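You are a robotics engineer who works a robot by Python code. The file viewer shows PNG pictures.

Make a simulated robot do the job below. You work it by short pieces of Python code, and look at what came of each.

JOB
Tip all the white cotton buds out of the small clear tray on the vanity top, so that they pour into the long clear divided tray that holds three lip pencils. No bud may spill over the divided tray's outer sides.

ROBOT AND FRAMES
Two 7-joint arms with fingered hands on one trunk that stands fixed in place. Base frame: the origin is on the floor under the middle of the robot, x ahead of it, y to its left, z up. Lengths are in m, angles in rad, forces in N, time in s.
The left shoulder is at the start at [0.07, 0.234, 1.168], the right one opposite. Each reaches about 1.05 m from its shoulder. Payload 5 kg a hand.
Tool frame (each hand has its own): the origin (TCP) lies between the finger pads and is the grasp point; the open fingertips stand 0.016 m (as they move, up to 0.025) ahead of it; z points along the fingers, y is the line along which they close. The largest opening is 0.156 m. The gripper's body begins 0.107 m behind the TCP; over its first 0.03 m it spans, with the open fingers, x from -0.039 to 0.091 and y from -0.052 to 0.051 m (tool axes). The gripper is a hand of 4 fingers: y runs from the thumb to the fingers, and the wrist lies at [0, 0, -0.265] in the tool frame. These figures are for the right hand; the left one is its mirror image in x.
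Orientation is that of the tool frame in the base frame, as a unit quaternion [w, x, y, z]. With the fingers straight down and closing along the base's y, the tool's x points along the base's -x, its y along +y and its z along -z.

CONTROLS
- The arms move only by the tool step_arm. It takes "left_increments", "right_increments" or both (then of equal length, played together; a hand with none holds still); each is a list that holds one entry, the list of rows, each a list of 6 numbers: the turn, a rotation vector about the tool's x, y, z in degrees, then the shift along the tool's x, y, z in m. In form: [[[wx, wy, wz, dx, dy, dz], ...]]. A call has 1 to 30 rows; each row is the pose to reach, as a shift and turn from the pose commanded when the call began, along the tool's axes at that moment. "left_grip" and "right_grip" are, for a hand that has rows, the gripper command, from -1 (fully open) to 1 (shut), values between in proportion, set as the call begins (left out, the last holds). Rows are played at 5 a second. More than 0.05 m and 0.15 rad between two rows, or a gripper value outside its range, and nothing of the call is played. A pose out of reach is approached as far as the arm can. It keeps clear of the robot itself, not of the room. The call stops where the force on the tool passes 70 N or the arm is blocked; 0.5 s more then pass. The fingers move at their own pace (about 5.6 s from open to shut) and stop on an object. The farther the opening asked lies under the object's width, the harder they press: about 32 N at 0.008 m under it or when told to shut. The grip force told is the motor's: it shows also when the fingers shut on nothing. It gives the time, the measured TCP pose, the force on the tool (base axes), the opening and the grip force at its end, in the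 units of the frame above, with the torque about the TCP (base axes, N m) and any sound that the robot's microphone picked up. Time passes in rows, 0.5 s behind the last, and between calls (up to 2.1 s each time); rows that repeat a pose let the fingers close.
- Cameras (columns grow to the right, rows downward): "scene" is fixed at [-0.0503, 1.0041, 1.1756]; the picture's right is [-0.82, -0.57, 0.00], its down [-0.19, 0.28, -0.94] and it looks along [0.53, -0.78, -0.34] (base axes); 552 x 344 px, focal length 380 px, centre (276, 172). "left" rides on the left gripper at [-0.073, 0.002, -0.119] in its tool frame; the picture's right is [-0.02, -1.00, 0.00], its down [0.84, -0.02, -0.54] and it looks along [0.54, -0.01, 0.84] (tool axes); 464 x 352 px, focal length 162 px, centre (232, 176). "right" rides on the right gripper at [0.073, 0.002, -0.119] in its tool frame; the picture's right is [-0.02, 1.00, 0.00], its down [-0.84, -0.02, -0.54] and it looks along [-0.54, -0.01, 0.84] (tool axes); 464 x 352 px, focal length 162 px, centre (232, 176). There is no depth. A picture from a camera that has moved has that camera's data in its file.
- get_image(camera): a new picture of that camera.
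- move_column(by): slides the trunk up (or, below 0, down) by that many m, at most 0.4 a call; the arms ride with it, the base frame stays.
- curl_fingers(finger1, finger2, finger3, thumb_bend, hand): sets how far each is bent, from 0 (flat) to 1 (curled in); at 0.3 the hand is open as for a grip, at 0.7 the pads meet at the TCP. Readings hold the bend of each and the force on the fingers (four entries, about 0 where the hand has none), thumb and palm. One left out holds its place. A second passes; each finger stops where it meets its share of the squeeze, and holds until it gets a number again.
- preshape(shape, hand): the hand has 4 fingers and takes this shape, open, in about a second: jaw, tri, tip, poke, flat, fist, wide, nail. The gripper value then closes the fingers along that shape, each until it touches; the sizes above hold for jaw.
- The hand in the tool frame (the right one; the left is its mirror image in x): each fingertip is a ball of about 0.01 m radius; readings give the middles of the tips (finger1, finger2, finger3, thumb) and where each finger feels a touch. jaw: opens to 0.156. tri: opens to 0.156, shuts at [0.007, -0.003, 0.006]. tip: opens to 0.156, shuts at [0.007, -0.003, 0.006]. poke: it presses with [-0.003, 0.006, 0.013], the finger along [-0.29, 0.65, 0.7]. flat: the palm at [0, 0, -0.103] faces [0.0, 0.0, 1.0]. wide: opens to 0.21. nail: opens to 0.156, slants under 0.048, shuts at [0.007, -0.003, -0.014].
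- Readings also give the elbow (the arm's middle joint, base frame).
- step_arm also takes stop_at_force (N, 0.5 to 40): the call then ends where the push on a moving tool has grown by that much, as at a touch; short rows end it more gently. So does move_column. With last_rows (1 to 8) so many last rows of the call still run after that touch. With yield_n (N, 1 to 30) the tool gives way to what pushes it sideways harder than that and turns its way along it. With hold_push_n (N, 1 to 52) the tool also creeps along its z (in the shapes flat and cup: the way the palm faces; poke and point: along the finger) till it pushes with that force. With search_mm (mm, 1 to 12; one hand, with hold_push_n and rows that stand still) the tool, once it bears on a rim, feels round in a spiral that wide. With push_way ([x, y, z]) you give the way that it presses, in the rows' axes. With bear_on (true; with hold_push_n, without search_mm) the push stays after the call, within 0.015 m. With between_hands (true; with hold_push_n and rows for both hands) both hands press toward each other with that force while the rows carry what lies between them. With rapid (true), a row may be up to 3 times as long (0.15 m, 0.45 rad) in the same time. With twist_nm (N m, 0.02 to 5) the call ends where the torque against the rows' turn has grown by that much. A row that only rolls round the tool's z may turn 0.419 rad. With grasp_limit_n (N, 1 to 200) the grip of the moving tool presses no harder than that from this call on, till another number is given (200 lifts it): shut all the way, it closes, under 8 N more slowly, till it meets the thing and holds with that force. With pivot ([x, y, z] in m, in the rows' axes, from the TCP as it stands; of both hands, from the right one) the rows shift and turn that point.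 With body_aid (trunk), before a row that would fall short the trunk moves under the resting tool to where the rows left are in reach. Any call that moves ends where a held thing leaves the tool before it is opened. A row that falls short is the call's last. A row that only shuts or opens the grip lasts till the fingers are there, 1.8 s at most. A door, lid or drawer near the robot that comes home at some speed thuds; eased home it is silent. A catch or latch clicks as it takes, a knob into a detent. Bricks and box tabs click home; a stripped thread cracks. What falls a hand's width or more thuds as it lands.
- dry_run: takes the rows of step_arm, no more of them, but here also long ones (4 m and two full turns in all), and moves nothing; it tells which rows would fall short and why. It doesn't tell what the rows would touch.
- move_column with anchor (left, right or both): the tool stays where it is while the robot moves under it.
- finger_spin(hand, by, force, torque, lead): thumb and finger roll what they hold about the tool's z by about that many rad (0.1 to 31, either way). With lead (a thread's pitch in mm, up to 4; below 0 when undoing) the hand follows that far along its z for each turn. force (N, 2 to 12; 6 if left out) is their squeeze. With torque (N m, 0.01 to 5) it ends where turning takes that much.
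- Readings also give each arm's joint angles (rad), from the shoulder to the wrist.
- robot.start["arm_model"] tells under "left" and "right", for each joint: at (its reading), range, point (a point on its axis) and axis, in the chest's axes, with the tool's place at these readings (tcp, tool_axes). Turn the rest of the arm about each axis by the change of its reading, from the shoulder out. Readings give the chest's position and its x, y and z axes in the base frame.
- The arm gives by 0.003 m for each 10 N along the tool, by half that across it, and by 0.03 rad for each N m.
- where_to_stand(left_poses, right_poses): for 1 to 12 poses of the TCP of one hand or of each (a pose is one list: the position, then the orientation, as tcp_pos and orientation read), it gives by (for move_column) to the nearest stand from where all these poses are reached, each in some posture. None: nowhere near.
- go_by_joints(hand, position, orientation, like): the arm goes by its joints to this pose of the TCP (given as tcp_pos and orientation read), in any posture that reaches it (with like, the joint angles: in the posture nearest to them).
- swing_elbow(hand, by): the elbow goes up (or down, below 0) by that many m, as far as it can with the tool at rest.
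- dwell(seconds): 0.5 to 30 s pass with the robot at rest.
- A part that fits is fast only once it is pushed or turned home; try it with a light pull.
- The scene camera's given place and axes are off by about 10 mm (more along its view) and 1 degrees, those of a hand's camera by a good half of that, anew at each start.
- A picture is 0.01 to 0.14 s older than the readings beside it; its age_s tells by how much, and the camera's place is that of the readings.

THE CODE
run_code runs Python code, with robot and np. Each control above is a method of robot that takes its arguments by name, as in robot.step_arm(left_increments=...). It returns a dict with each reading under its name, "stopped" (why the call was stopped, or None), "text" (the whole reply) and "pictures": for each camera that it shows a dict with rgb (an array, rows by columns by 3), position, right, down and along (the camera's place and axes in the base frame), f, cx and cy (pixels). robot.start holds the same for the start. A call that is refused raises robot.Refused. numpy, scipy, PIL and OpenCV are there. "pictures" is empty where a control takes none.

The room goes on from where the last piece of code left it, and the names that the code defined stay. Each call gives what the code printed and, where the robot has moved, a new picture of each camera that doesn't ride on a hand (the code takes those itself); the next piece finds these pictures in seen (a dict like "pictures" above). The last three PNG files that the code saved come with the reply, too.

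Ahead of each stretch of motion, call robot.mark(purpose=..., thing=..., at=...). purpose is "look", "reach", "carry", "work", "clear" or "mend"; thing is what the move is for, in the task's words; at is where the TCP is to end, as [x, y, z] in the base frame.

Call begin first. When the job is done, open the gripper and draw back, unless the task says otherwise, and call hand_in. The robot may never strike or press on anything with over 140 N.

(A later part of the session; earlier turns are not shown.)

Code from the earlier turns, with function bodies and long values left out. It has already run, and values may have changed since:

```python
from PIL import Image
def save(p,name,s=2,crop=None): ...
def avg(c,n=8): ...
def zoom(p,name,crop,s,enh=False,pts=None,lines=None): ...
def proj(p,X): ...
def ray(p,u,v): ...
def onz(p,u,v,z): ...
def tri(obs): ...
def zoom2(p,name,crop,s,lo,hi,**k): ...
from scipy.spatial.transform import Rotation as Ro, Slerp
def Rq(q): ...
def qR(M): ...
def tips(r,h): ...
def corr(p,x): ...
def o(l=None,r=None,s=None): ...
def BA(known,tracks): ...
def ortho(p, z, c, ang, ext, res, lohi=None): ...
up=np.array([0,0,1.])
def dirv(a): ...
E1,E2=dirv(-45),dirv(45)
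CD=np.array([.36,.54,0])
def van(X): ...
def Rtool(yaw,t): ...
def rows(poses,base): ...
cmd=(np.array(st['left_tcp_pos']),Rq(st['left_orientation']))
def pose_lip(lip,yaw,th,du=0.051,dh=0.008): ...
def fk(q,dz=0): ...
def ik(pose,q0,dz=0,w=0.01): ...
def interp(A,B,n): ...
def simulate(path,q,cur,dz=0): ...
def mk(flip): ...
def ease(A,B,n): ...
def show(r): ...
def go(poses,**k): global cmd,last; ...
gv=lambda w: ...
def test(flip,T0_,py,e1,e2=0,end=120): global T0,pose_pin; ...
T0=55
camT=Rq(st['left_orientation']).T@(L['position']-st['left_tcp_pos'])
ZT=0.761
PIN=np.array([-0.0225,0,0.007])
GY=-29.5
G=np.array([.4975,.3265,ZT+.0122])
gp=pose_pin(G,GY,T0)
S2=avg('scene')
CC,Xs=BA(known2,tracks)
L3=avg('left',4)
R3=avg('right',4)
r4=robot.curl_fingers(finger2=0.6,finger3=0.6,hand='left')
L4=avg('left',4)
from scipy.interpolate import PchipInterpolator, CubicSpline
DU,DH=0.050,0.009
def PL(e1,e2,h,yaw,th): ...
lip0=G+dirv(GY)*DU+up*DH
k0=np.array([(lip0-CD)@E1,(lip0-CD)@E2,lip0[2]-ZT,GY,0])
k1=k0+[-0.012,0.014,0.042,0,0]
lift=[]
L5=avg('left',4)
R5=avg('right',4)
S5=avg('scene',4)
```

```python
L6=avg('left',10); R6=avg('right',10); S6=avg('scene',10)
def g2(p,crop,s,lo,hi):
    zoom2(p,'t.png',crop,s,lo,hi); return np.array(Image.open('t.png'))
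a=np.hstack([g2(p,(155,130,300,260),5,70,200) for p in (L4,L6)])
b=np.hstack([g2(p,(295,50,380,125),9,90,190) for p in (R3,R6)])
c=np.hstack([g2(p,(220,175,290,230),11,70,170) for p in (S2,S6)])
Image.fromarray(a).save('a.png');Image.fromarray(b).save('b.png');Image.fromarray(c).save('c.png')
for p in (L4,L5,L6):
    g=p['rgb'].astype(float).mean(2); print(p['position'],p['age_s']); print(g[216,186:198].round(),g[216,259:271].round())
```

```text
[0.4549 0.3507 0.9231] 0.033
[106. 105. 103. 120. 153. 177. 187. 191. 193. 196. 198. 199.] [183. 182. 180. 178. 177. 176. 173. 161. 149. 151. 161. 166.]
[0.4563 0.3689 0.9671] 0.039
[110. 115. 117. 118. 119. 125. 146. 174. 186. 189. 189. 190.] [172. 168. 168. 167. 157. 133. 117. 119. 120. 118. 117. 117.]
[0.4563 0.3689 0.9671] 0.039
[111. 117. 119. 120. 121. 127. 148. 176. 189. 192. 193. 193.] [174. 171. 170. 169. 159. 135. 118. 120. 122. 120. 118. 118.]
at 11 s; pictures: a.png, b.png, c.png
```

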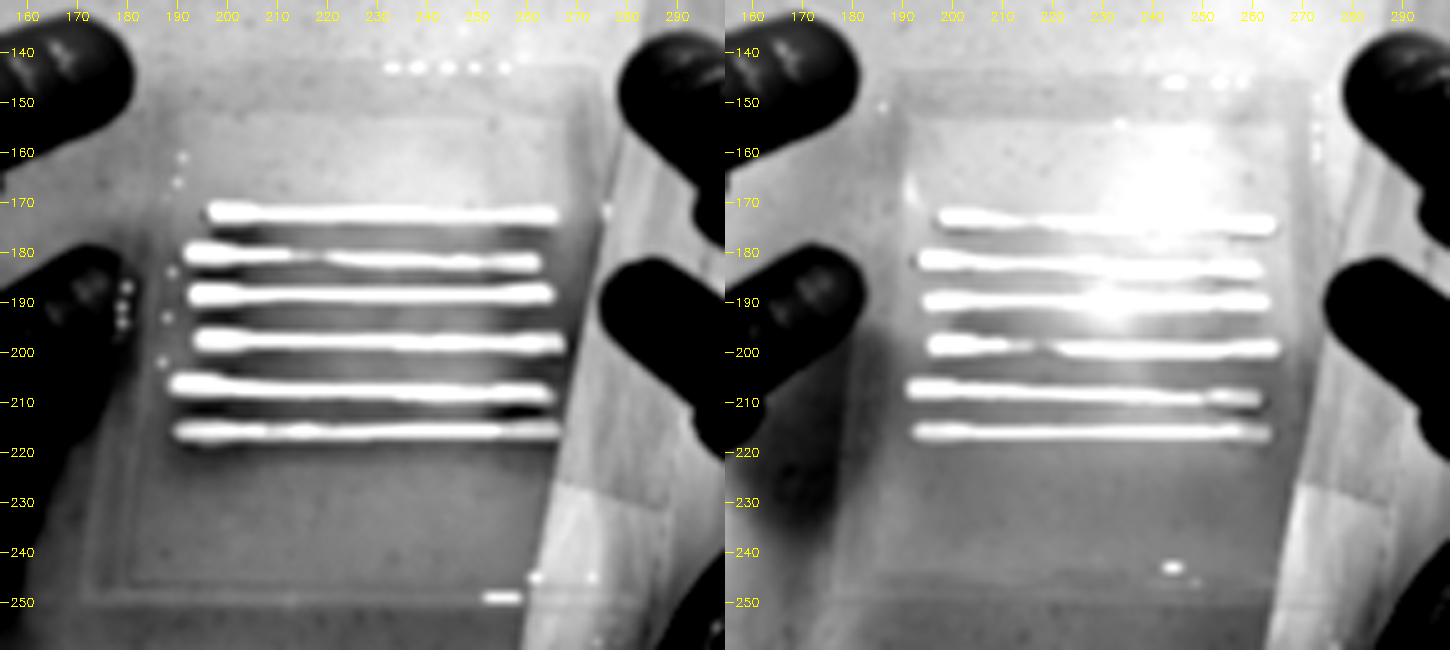

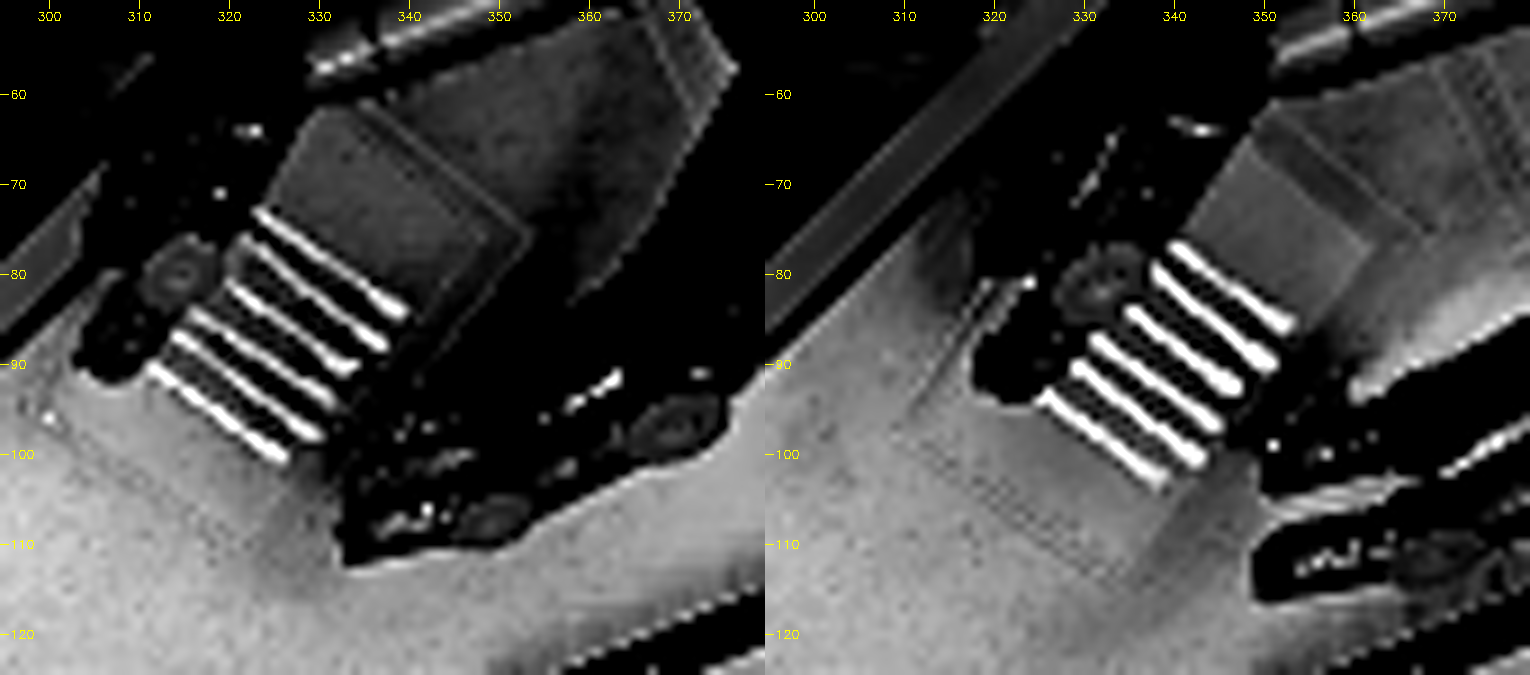

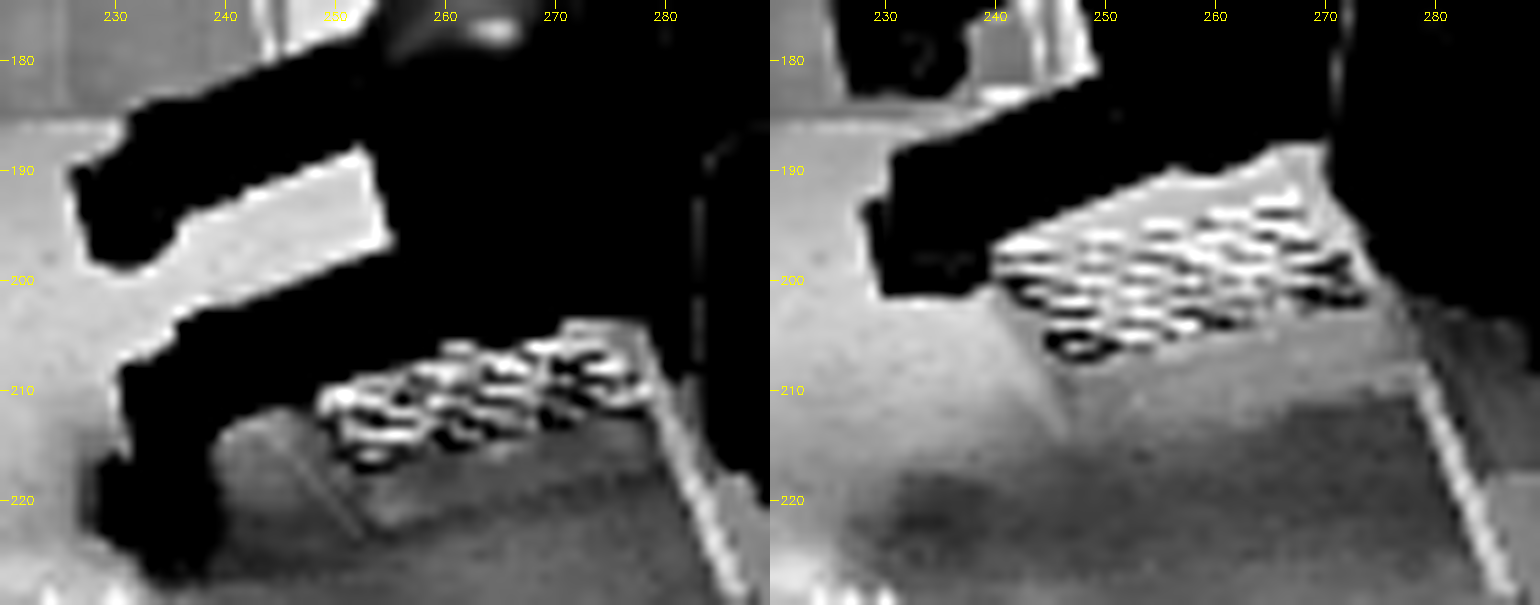

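```python
k2=k1-[0,0,0.033,0,0]
robot.mark(purpose='mend',thing='small clear tray of cotton buds',at=[float(v) for v in PL(*k2)[0]])
r6=go([PL(*(k1+(k2-k1)*s)) for s in (0.3,0.65,0.88,1.0)])
L7=avg('left',6); R7=avg('right',6)
Image.fromarray(np.hstack([g2(p,(155,130,300,260),5,70,200) for p in (L6,L7)])).save('a.png')
```

```text
time: 12.3
left_tcp_pos: [0.5059, 0.3405, 0.8048]
left_orientation: [0.446, 0.225, 0.858, -0.116]
left_force: [0.1, 0.5, -1.0]
left_wrist_torque: [-0.01, 0.03, 0.04]
left_finger_gap: 0.0812
left_gripper_force: 4.9
left_shape: fingers
left_bend: [0.5, 0.48, 0.48, 0.5]
left_finger forces: [0.1, 4.5, 4.6, 0.1, 0.0, 0.1]
left_fingertips: [[-0.0219, 0.0487, 0.0063], [0.0217, 0.0523, 0.0055], [0.0221, -0.0532, 0.0067], [-0.0225, -0.0486, 0.0061]]
left_touch: [-, [0.0224, 0.0446, 0.006], [0.022, -0.0453, 0.0066], -]
left_joint angles: [1.66, 1.995, -2.347, 2.157, -0.922, 0.185, -2.8]
left_elbow: [-0.051, 0.5638, 1.1346]
left joints allow a turn about the tool's z of: [0.524, -6.283]
trunk travel left (down, up): [-0.554, 0.386]
chest position: [0.0003, -0.0002, 1.1683]
chest axes: [[1.0, 0.0, -0.0002], [0.0, 1.0, -0.0002], [0.0002, 0.0002, 1.0]]
err [ 0.0007 -0.0009  0.0002] [0.13 0.03 0.16]
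at 12 s; pictures: scene, t.png, a.png
```

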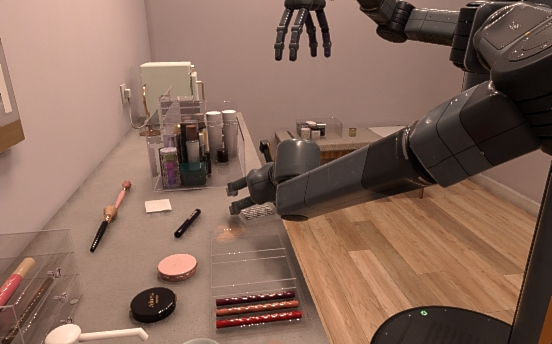

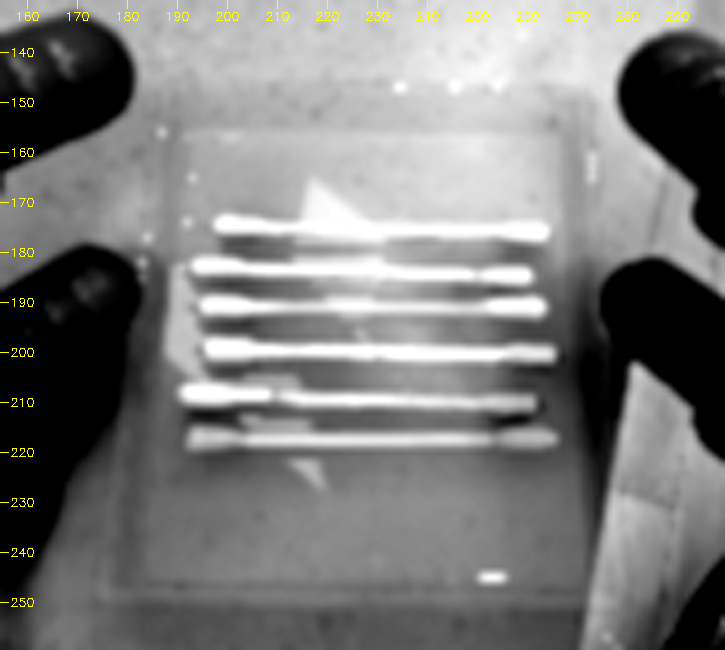

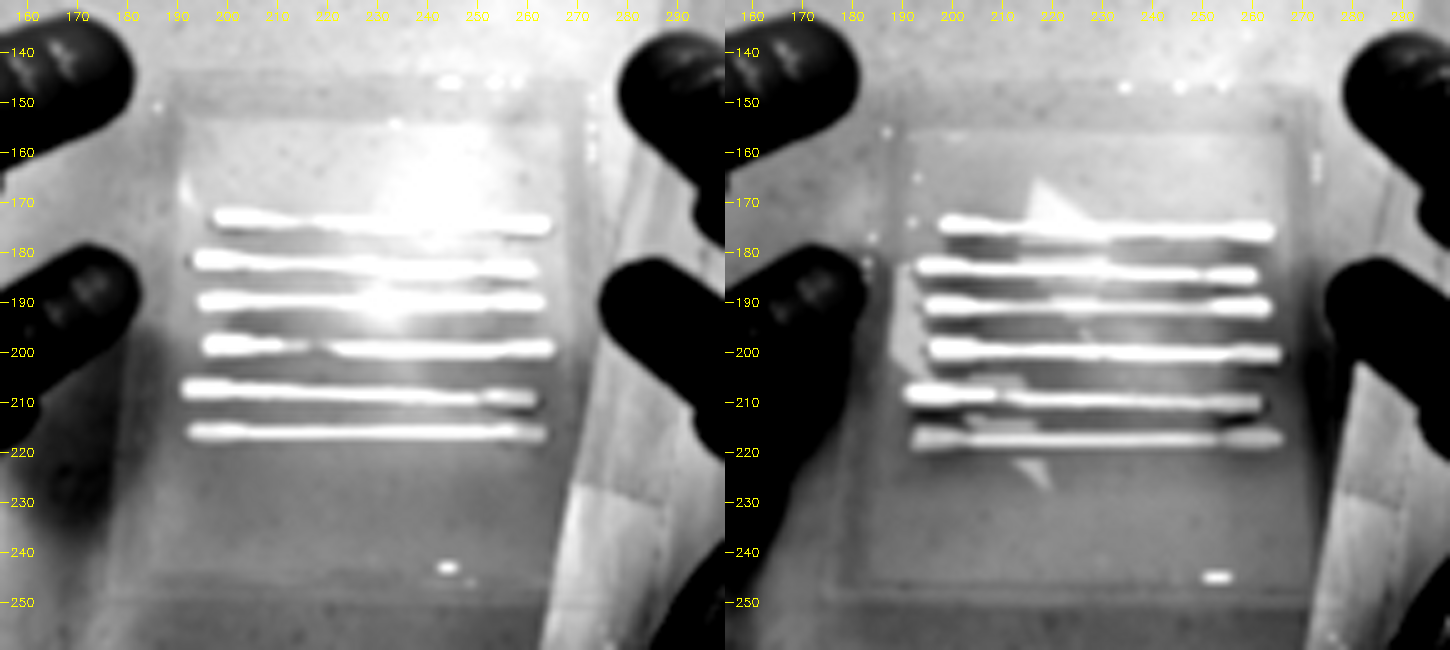

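```python
for nm,p,r,zr,far,near in [('now',L7,r6,0.785,(228,147),(226,249)),('first',L4,r4,0.785,(229,143),(226,249))]:
    pc=corr(p,CC['left']); off=p['position']-Rq(r['left_orientation'])@camT-np.array(r['left_tcp_pos']); T=tips(r,'left')+off; pin=(T[1]+T[2])/2
    A,B=onz(pc,*far,zr),onz(pc,*near,zr); print(nm,pin,off,[(X-pin)@dirv(GY) for X in (A,B)])
zoom(R7,'b.png',(290,40,390,130),9,True)
S7=avg('scene',8); zoom(S7,'c.png',(210,175,300,240),10,True)
```

```text
now [0.49835367 0.3431668  0.78558437] [-0.00071869 -0.00069512  0.00221107] [np.float64(0.047465361263553295), np.float64(-0.049641813558530354)]
first [0.49604747 0.32516898 0.77499948] [-0.00118225 -0.0016835   0.00322997] [np.float64(0.04494935012144883), np.float64(-0.04952614406898823)]
at 12 s; pictures: b.png, c.png
```

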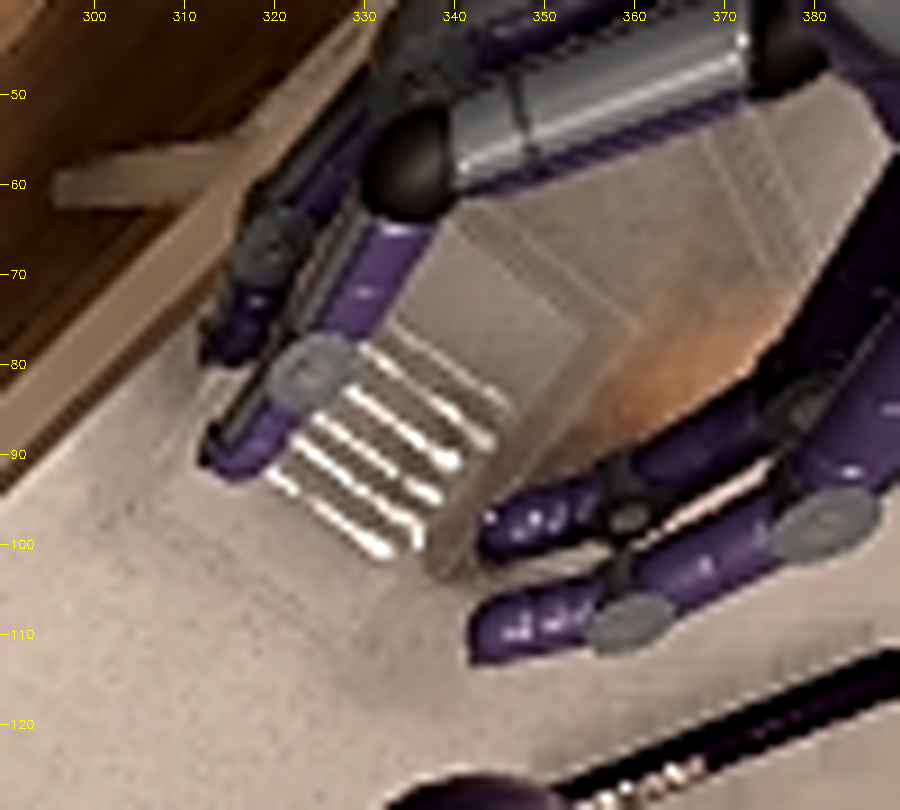

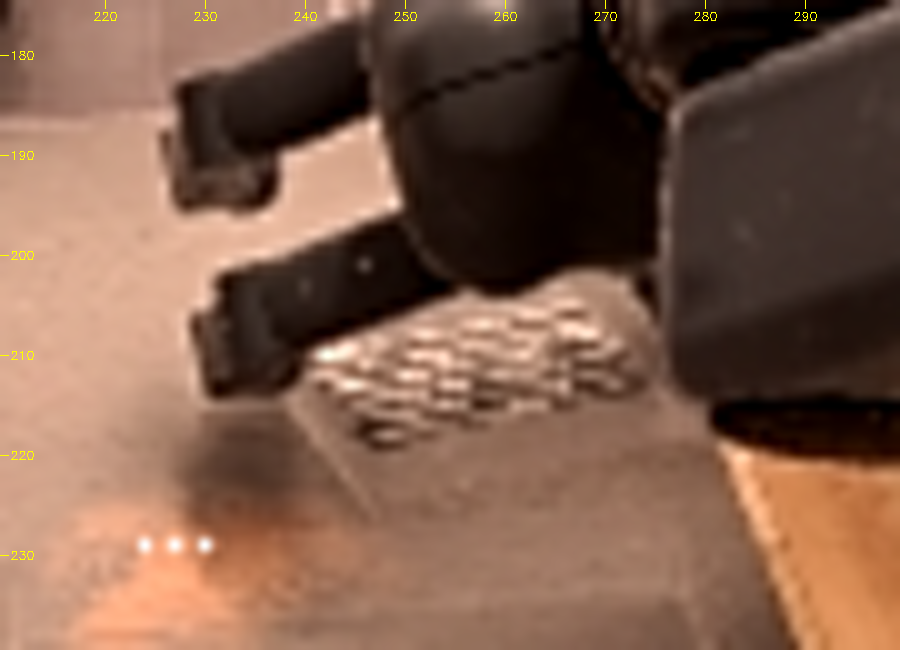

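```python
g2p=(cmd[0]-up*0.0115-dirv(GY)*0.001,cmd[1])
robot.mark(purpose='mend',thing='small clear tray of cotton buds',at=[float(v) for v in g2p[0]])
r7=go([cmd,cmd,cmd]+ease(cmd,g2p,3),left_grip=gv(0.101),grasp_limit_n=200,stop_at_force=6)
if not r7['stopped']:
    r8=go([cmd],left_grip=gv(0.06))
L8=avg('left',6)
Image.fromarray(np.hstack([g2(p,(155,130,300,260),5,70,200) for p in (L4,L8)])).save('a.png')
```

```text
time: 14.8
left_tcp_pos: [0.5034, 0.3411, 0.794]
left_orientation: [0.446, 0.226, 0.858, -0.116]
left_force: [-0.5, 0.6, -0.5]
left_wrist_torque: [0.0, -0.03, 0.02]
left_finger_gap: 0.0989
left_gripper_force: 0.0
left_shape: jaw
left_bend: [0.44, 0.44, 0.44, 0.45]
left_finger forces: [0.0, 0.0, 0.0, 0.1, 0.0, 0.1]
left_fingertips: [[-0.0221, 0.0598, 0.0064], [0.0222, 0.06, 0.0076], [0.0217, -0.0608, 0.0057], [-0.0227, -0.0598, 0.007]]
left_joint angles: [1.709, 2.0, -2.414, 2.142, -0.909, 0.182, -2.84]
left_elbow: [-0.0529, 0.5615, 1.1263]
left joints allow a turn about the tool's z of: [0.524, -6.283]
trunk travel left (down, up): [-0.554, 0.386]
chest position: [0.0003, -0.0002, 1.1683]
chest axes: [[1.0, 0.0, -0.0002], [0.0, 1.0, -0.0002], [0.0002, 0.0002, 1.0]]
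err [-0.0009 -0.0007  0.0009] [0.18 0.02 0.06]
time: 16.3
left_tcp_pos: [0.5033, 0.3411, 0.7942]
left_orientation: [0.446, 0.225, 0.859, -0.116]
left_force: [-0.7, 0.2, 1.0]
left_mean force: [-0.12, 0.09, 0.0]
left_wrist_torque: [-0.02, 0.0, -0.01]
left_finger_gap: 0.0685
left_gripper_force: 0.0
left_shape: jaw
left_bend: [0.56, 0.48, 0.48, 0.54]
left_finger forces: [0.1, 9.4, 9.4, 0.0, 0.0, 0.0]
left_fingertips: [[-0.0216, 0.0388, 0.006], [0.0217, 0.0521, 0.0069], [0.0219, -0.0521, 0.0069], [-0.0222, -0.0386, 0.0056]]
left_touch: [-, [0.0222, 0.0449, 0.0071], [0.0224, -0.0454, 0.0071], -]
left_joint angles: [1.709, 2.0, -2.414, 2.142, -0.909, 0.182, -2.84]
left_elbow: [-0.0529, 0.5615, 1.1263]
left joints allow a turn about the tool's z of: [0.524, -6.283]
trunk travel left (down, up): [-0.554, 0.386]
chest position: [0.0002, -0.0003, 1.1684]
chest axes: [[1.0, 0.0, -0.0001], [0.0, 1.0, -0.0002], [0.0001, 0.0002, 1.0]]
err [-0.001  -0.0007  0.0011] [0.14 0.09 0.19]
at 17 s; pictures: scene, t.png, a.png
```

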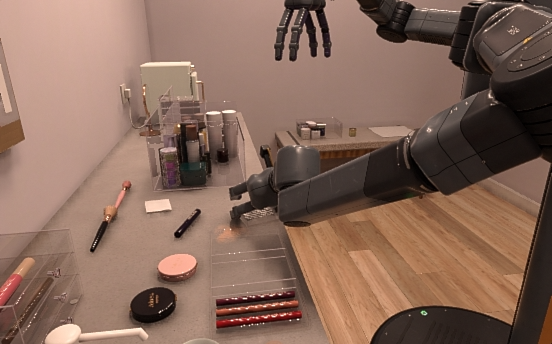

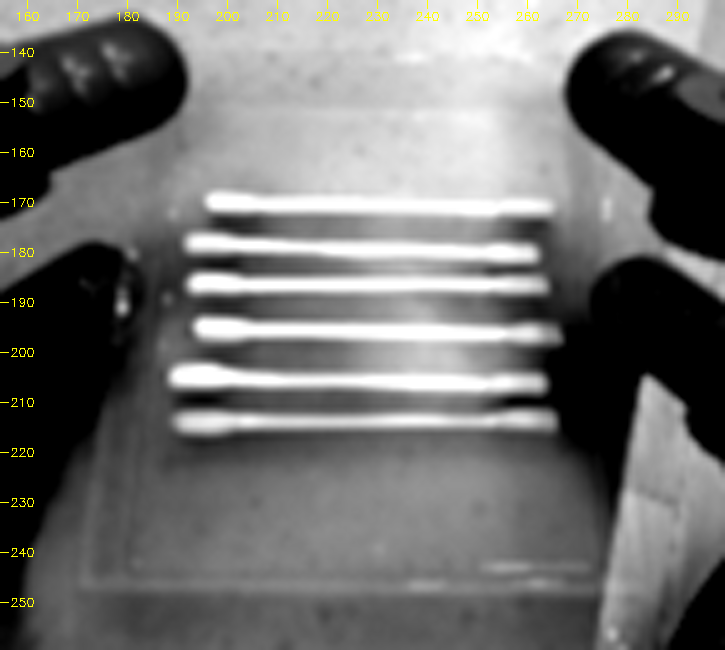

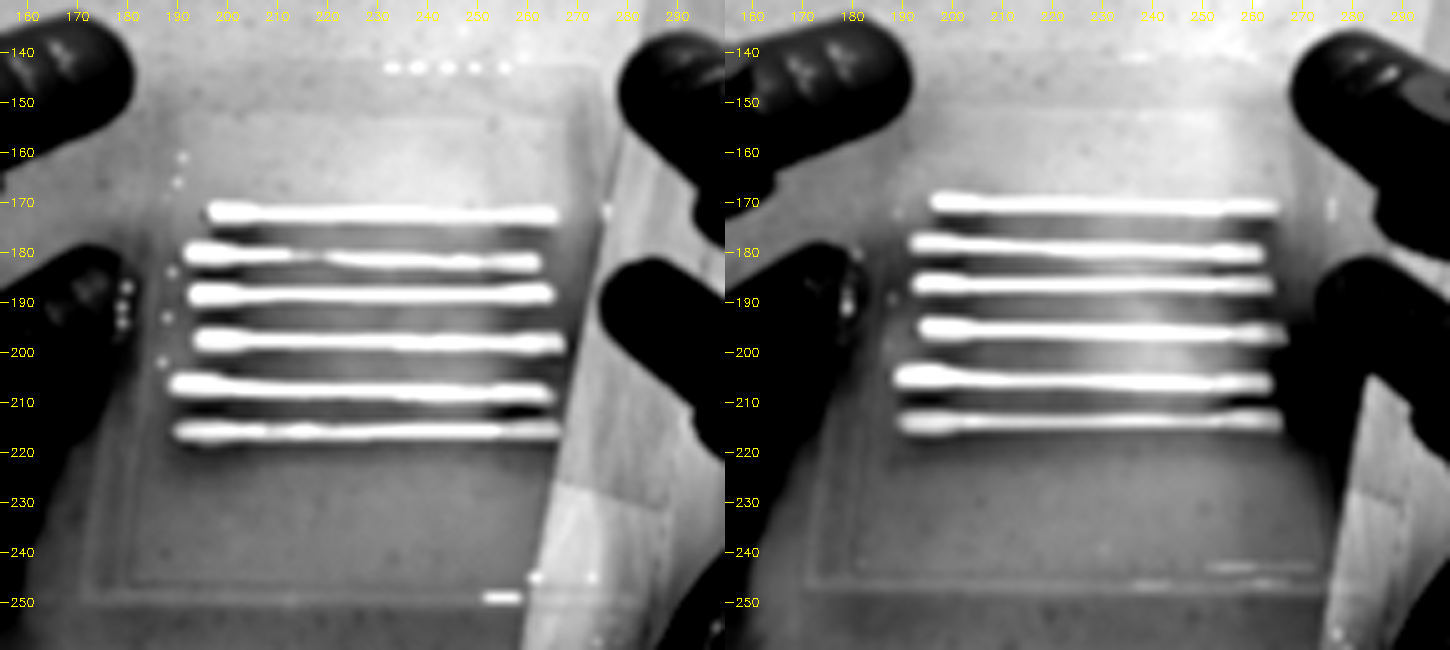

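```python
gp2=cmd
Rn=Rtool(GY,T0); G2=cmd[0]+Rn@PIN
lip0=G2+dirv(GY)*DU+up*DH; k0=np.array([(lip0-CD)@E1,(lip0-CD)@E2,lip0[2]-ZT,GY,0]); print(k0)
robot.mark(purpose='carry',thing='small clear tray of cotton buds',at=[float(v) for v in PL(.075,-.003,.066,-34,3)[0]])
r9=go(ease(cmd,(cmd[0]+up*.022,cmd[1]),5))
L9=avg('left',6)
Image.fromarray(np.hstack([g2(p,(155,130,300,260),5,70,200) for p in (L8,L9)])).save('a.png')
```

```text
[ 2.83412372e-01 -2.66454349e-02  1.87000000e-02 -2.95000000e+01
  0.00000000e+00]
time: 18.9
left_tcp_pos: [0.5043, 0.3416, 0.8131]
left_orientation: [0.446, 0.226, 0.858, -0.116]
left_force: [-0.1, -0.5, -0.8]
left_wrist_torque: [0.02, -0.03, 0.0]
left_finger_gap: 0.0687
left_gripper_force: 0.0
left_shape: jaw
left_bend: [0.55, 0.49, 0.49, 0.54]
left_finger forces: [0.1, 30.1, 30.0, 0.1, 0.0, 0.0]
left_fingertips: [[-0.0223, 0.039, 0.0048], [0.0225, 0.0513, 0.0063], [0.0222, -0.0515, 0.0073], [-0.0222, -0.0386, 0.0056]]
left_touch: [-, [0.0225, 0.0445, 0.0073], [0.0213, -0.0449, 0.0067], -]
left_joint angles: [1.618, 2.011, -2.292, 2.175, -0.937, 0.201, -2.772]
left_elbow: [-0.0576, 0.5636, 1.1427]
left joints allow a turn about the tool's z of: [0.524, -6.283]
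trunk travel left (down, up): [-0.554, 0.386]
chest position: [0.0003, -0.0002, 1.1683]
chest axes: [[1.0, 0.0, -0.0001], [0.0, 1.0, -0.0002], [0.0001, 0.0002, 1.0]]
err [ 0.     -0.0002 -0.002 ] [0.18 0.02 0.06]
at 20 s; pictures: scene, t.png, a.png
```

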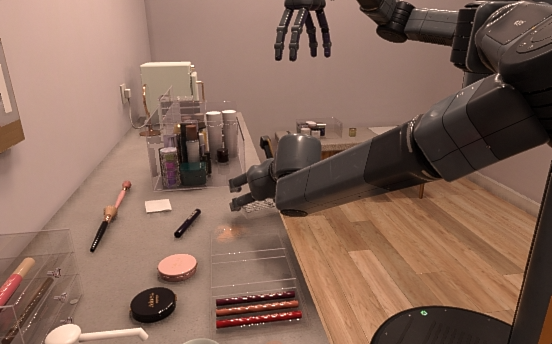

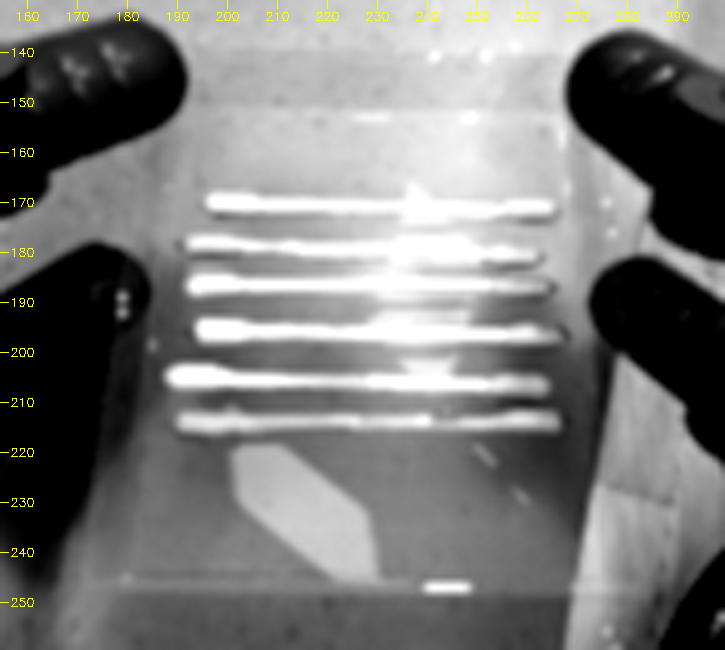

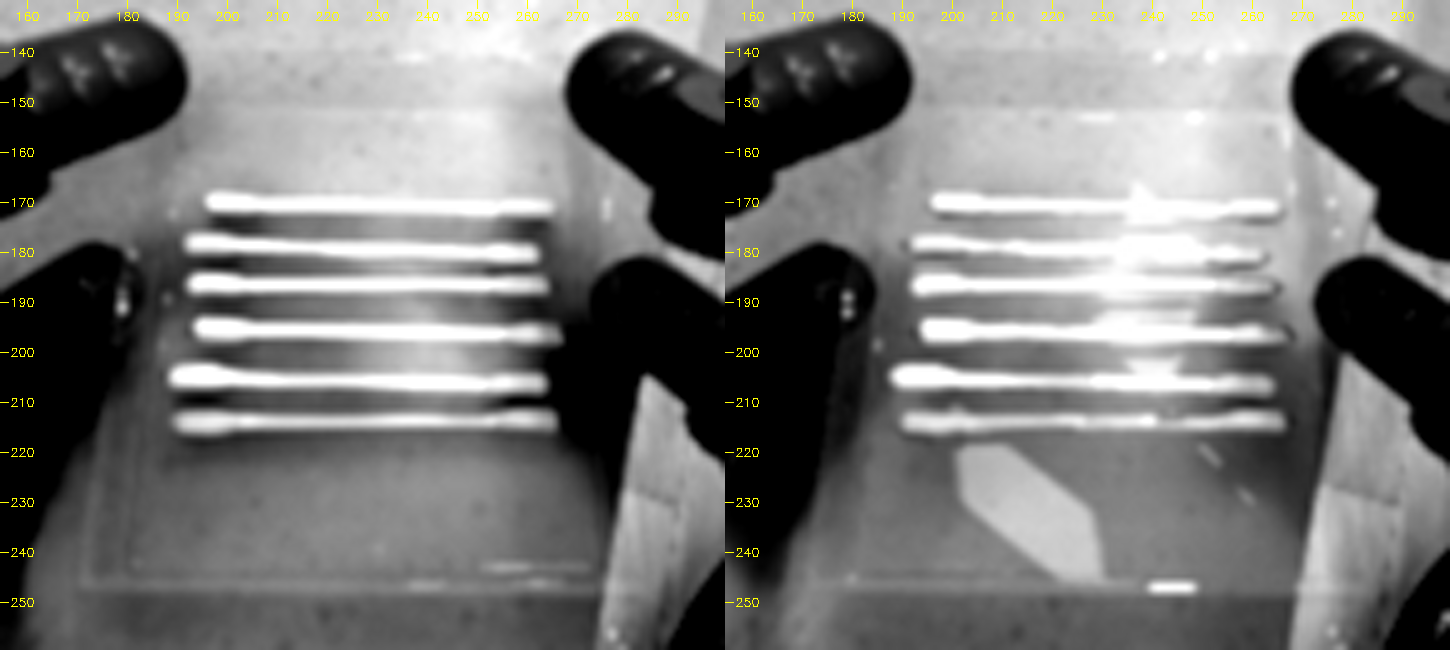

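```python
DU,DH=0.049,0.012
def kof(pose,yaw=GY):
    l=pose[0]+Rtool(yaw,T0)@PIN+dirv(yaw)*DU+up*DH; return np.array([(l-CD)@E1,(l-CD)@E2,l[2]-ZT,yaw,0])
ka=kof(cmd); kg=kof(gp2)
K=np.array([ka,(0.245,-0.020,0.068,-30,0),(0.095,-0.003,0.072,-33,2),(0.015,-0.003,0.063,-39,20),(-0.02,-0.003,0.053,-44,45),(-0.03,-0.003,0.043,-45,65)])
sp=PchipInterpolator([-1,0,4,11,17,22,27,28],np.vstack([K[0],K,K[-1]]))
carry=[PL(*sp(i)) for i in range(1,28)]
def steps(ps):
    ps=[cmd]+ps; return max(np.linalg.norm(b[0]-a[0]) for a,b in zip(ps,ps[1:])),max(Ro.from_matrix(a[1].T@b[1]).magnitude() for a,b in zip(ps,ps[1:]))
print(steps(carry))
d=robot.dry_run(left_increments=[rows(carry,cmd)]); print(d['text'])
d2=robot.dry_run(left_increments=[rows(carry[2::3]+[PL(-.03,-.003,.04,-45,th) for th in np.linspace(68,125,21)],cmd)]); print(d2['text'])
if d['text'].startswith('every'):
    robot.mark(purpose='carry',thing='small clear tray of cotton buds',at=[float(v) for v in carry[-1][0]])
    r10=go(carry)
    L10=avg('left',6); R10=avg('right',6); S10=avg('scene',6)
    save(L10,'a.png',2.5); zoom(S10,'b.png',(170,170,350,344),6,True); zoom(R10,'c.png',(330,0,464,110),7,True)
```

```text
(np.float64(0.02511612865381219), 0.09684784027927205)
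every row is in reach
left fingertips at the last pose, as now bent (base frame): [[0.373, 0.577, 0.836], [0.35, 0.616, 0.843], [0.278, 0.544, 0.843], [0.317, 0.522, 0.836]]
left hand would fall short: row 29, 30 (row 29: joint 3, 6 at its end (1 is at the shoulder); short by 0.001 m and 0.052 rad; another posture of the arm reaches the last pose; with body_aid the robot looks for a place from which the rows are in reach)
left fingertips at the last pose, as now bent (base frame): [[0.388, 0.561, 0.806], [0.385, 0.581, 0.847], [0.313, 0.509, 0.847], [0.333, 0.506, 0.806]]
time: 28.0
left_tcp_pos: [0.33, 0.5634, 0.8457]
left_orientation: [-0.08, 0.382, 0.92, 0.034]
left_force: [-0.1, -0.1, -1.3]
left_wrist_torque: [0.0, 0.02, -0.02]
left_finger_gap: 0.0687
left_gripper_force: 0.1
left_shape: jaw
left_bend: [0.55, 0.49, 0.49, 0.54]
left_finger forces: [0.1, 29.9, 29.9, 0.0, 0.0, 0.0]
left_fingertips: [[-0.0223, 0.039, 0.0048], [0.0225, 0.0513, 0.0063], [0.0222, -0.0515, 0.0073], [-0.0213, -0.0404, 0.0059]]
left_touch: [-, [0.022, 0.0451, 0.0069], [0.0228, -0.0444, 0.0068], -]
left_joint angles: [1.26, 2.025, -1.482, 2.019, -1.653, 1.464, -2.339]
left_elbow: [-0.0495, 0.5649, 1.2107]
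left joints allow a turn about the tool's z of: [0.524, -5.236]
trunk travel left (down, up): [-0.554, 0.386]
chest position: [0.0009, 0.0007, 1.1694]
chest axes: [[1.0, 0.0001, -0.0003], [-0.0001, 1.0, -0.0003], [0.0003, 0.0003, 1.0]]
err [-0.0009 -0.0015 -0.0006] [ 0.04 -0.08 -0.11]
at 31 s; pictures: scene, a.png, b.png, c.png
```

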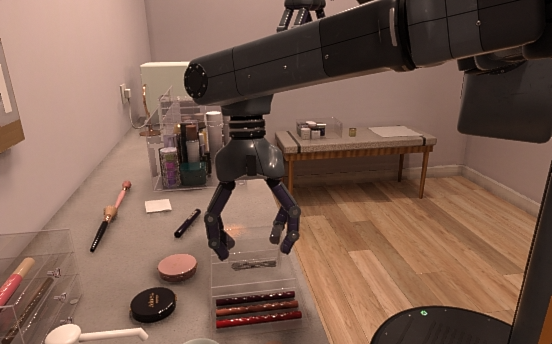

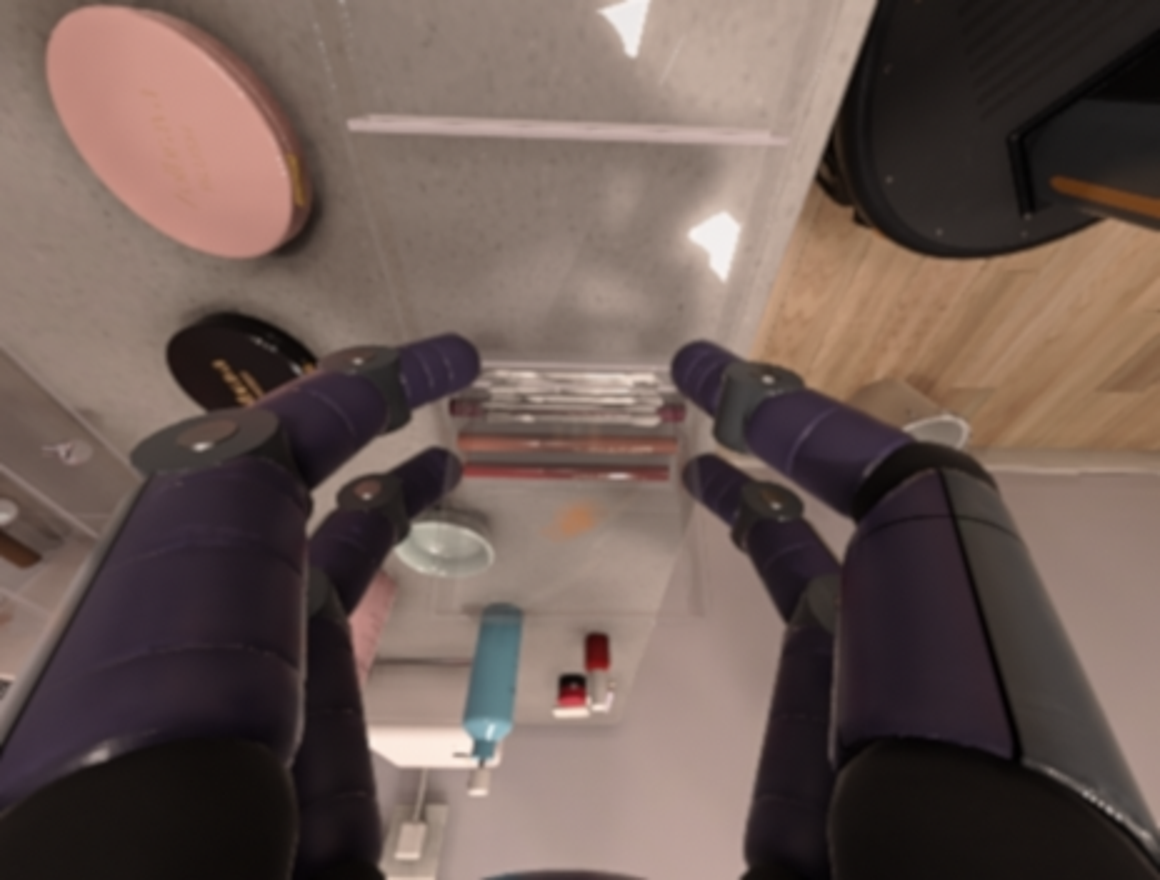

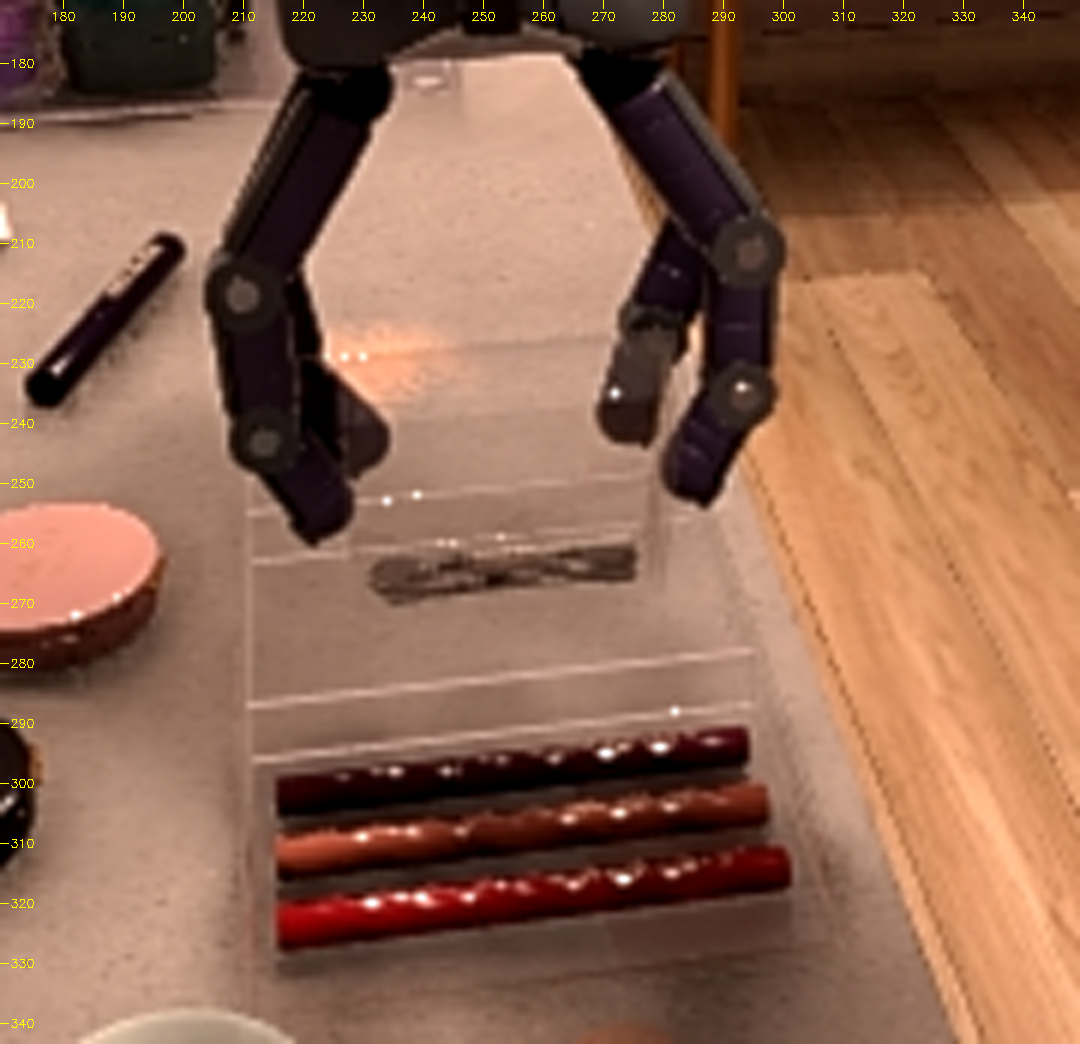

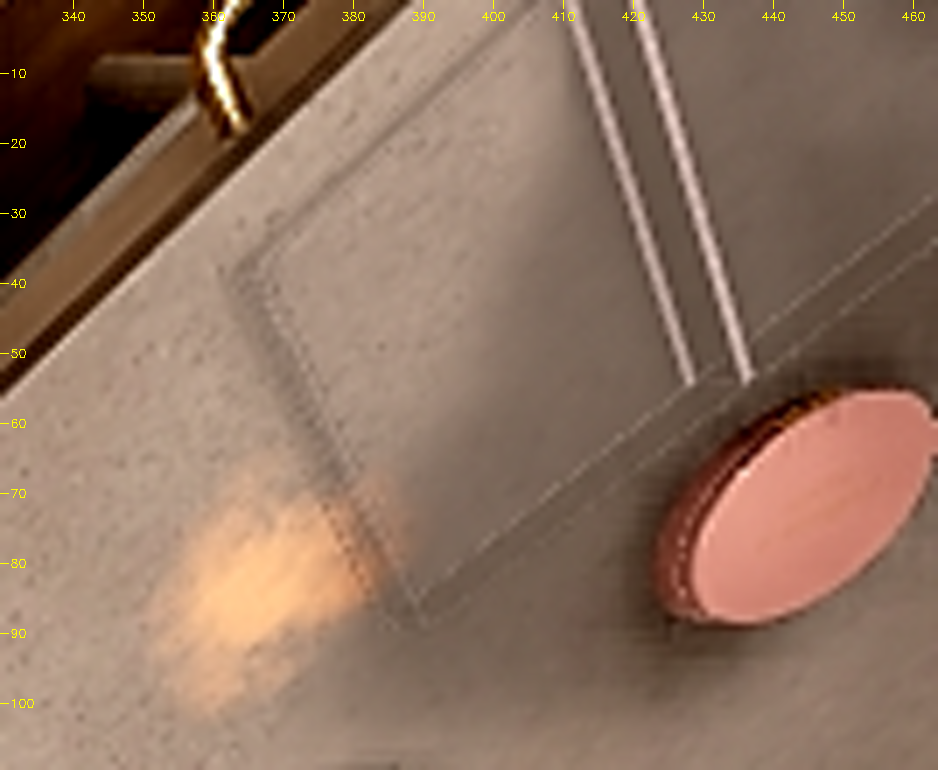

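```python
K2=np.array([K[-1],(-0.032,-0.003,0.034,-45,86),(-0.034,-0.003,0.032,-45,100),(-0.036,-0.003,0.036,-45,114)])
sp2=PchipInterpolator([-1,0,7,14,22,23],np.vstack([K2[0],K2,K2[-1]]))
pour=[PL(*sp2(i)) for i in range(1,23)]
for p,Rm in pour[6::3]: print([van(p+Rm@np.array(c)) for c in [(-.091,0,-.107),(-.103,0,-.127),(-.022,.04,.006),(0,0,-.265)]])
d=robot.dry_run(left_increments=[rows(pour,cmd)]); print(d['text'],steps(pour))
if d['text'].startswith('every'):
    robot.mark(purpose='work',thing='pour the cotton buds into the long clear divided tray',at=[float(v) for v in pour[-1][0]])
    r11=go(pour)
    L11=avg('left',6); R11=avg('right',6); S11=avg('scene',6)
    save(L11,'a.png',2.5); zoom(S11,'b.png',(170,170,350,344),6,True)
```

```text
[array([ 0.109, -0.003,  0.121]), array([ 0.129, -0.003,  0.132]), array([-0.009,  0.037,  0.06 ]), array([ 0.112, -0.003,  0.304])]
[array([ 0.117, -0.003,  0.104]), array([ 0.138, -0.003,  0.112]), array([-0.007,  0.037,  0.056]), array([ 0.141, -0.003,  0.284])]
[array([ 0.122, -0.003,  0.088]), array([ 0.145, -0.003,  0.094]), array([-0.006,  0.037,  0.053]), array([ 0.164, -0.003,  0.265])]
[array([ 0.126, -0.003,  0.071]), array([ 0.149, -0.003,  0.075]), array([-0.004,  0.037,  0.05 ]), array([ 0.187, -0.003,  0.243])]
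[array([ 0.129, -0.003,  0.055]), array([ 0.152, -0.003,  0.056]), array([-0.004,  0.037,  0.049]), array([ 0.209, -0.003,  0.219])]
[array([ 0.129, -0.003,  0.047]), array([ 0.152, -0.003,  0.047]), array([-0.003,  0.037,  0.048]), array([ 0.218, -0.003,  0.206])]
every row is in reach
left fingertips at the last pose, as now bent (base frame): [[0.383, 0.567, 0.808], [0.375, 0.592, 0.846], [0.303, 0.52, 0.846], [0.327, 0.511, 0.808]] (np.float64(0.003196293817488103), 0.06988440800842587)
time: 40.7
left_tcp_pos: [0.351, 0.5434, 0.8315]
left_orientation: [-0.454, 0.333, 0.804, 0.189]
left_force: [0.2, 1.1, -0.5]
left_wrist_torque: [0.0, -0.02, -0.01]
left_finger_gap: 0.0687
left_gripper_force: 0.1
left_shape: jaw
left_bend: [0.55, 0.49, 0.49, 0.54]
left_finger forces: [0.0, 30.0, 30.0, 0.0, 0.0, 0.0]
left_fingertips: [[-0.0223, 0.039, 0.0048], [0.0225, 0.0513, 0.0063], [0.0222, -0.0515, 0.0073], [-0.0213, -0.0404, 0.0059]]
left_touch: [-, [0.0216, 0.0449, 0.007], [0.0215, -0.0452, 0.0072], -]
left_joint angles: [-0.873, 2.234, 0.159, 1.74, -1.534, 1.717, -1.868]
left_elbow: [0.2616, 0.5074, 1.2851]
left joints allow a turn about the tool's z of: [1.047, -4.887]
trunk travel left (down, up): [-0.554, 0.386]
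chest position: [0.0006, 0.0007, 1.1691]
chest axes: [[1.0, 0.0, -0.0001], [0.0, 1.0, -0.0003], [0.0001, 0.0003, 1.0]]
err [-0.0002 -0.0012  0.0005] [ 0.02 -0.1  -0.05]
at 44 s; pictures: scene, a.png, b.png
```

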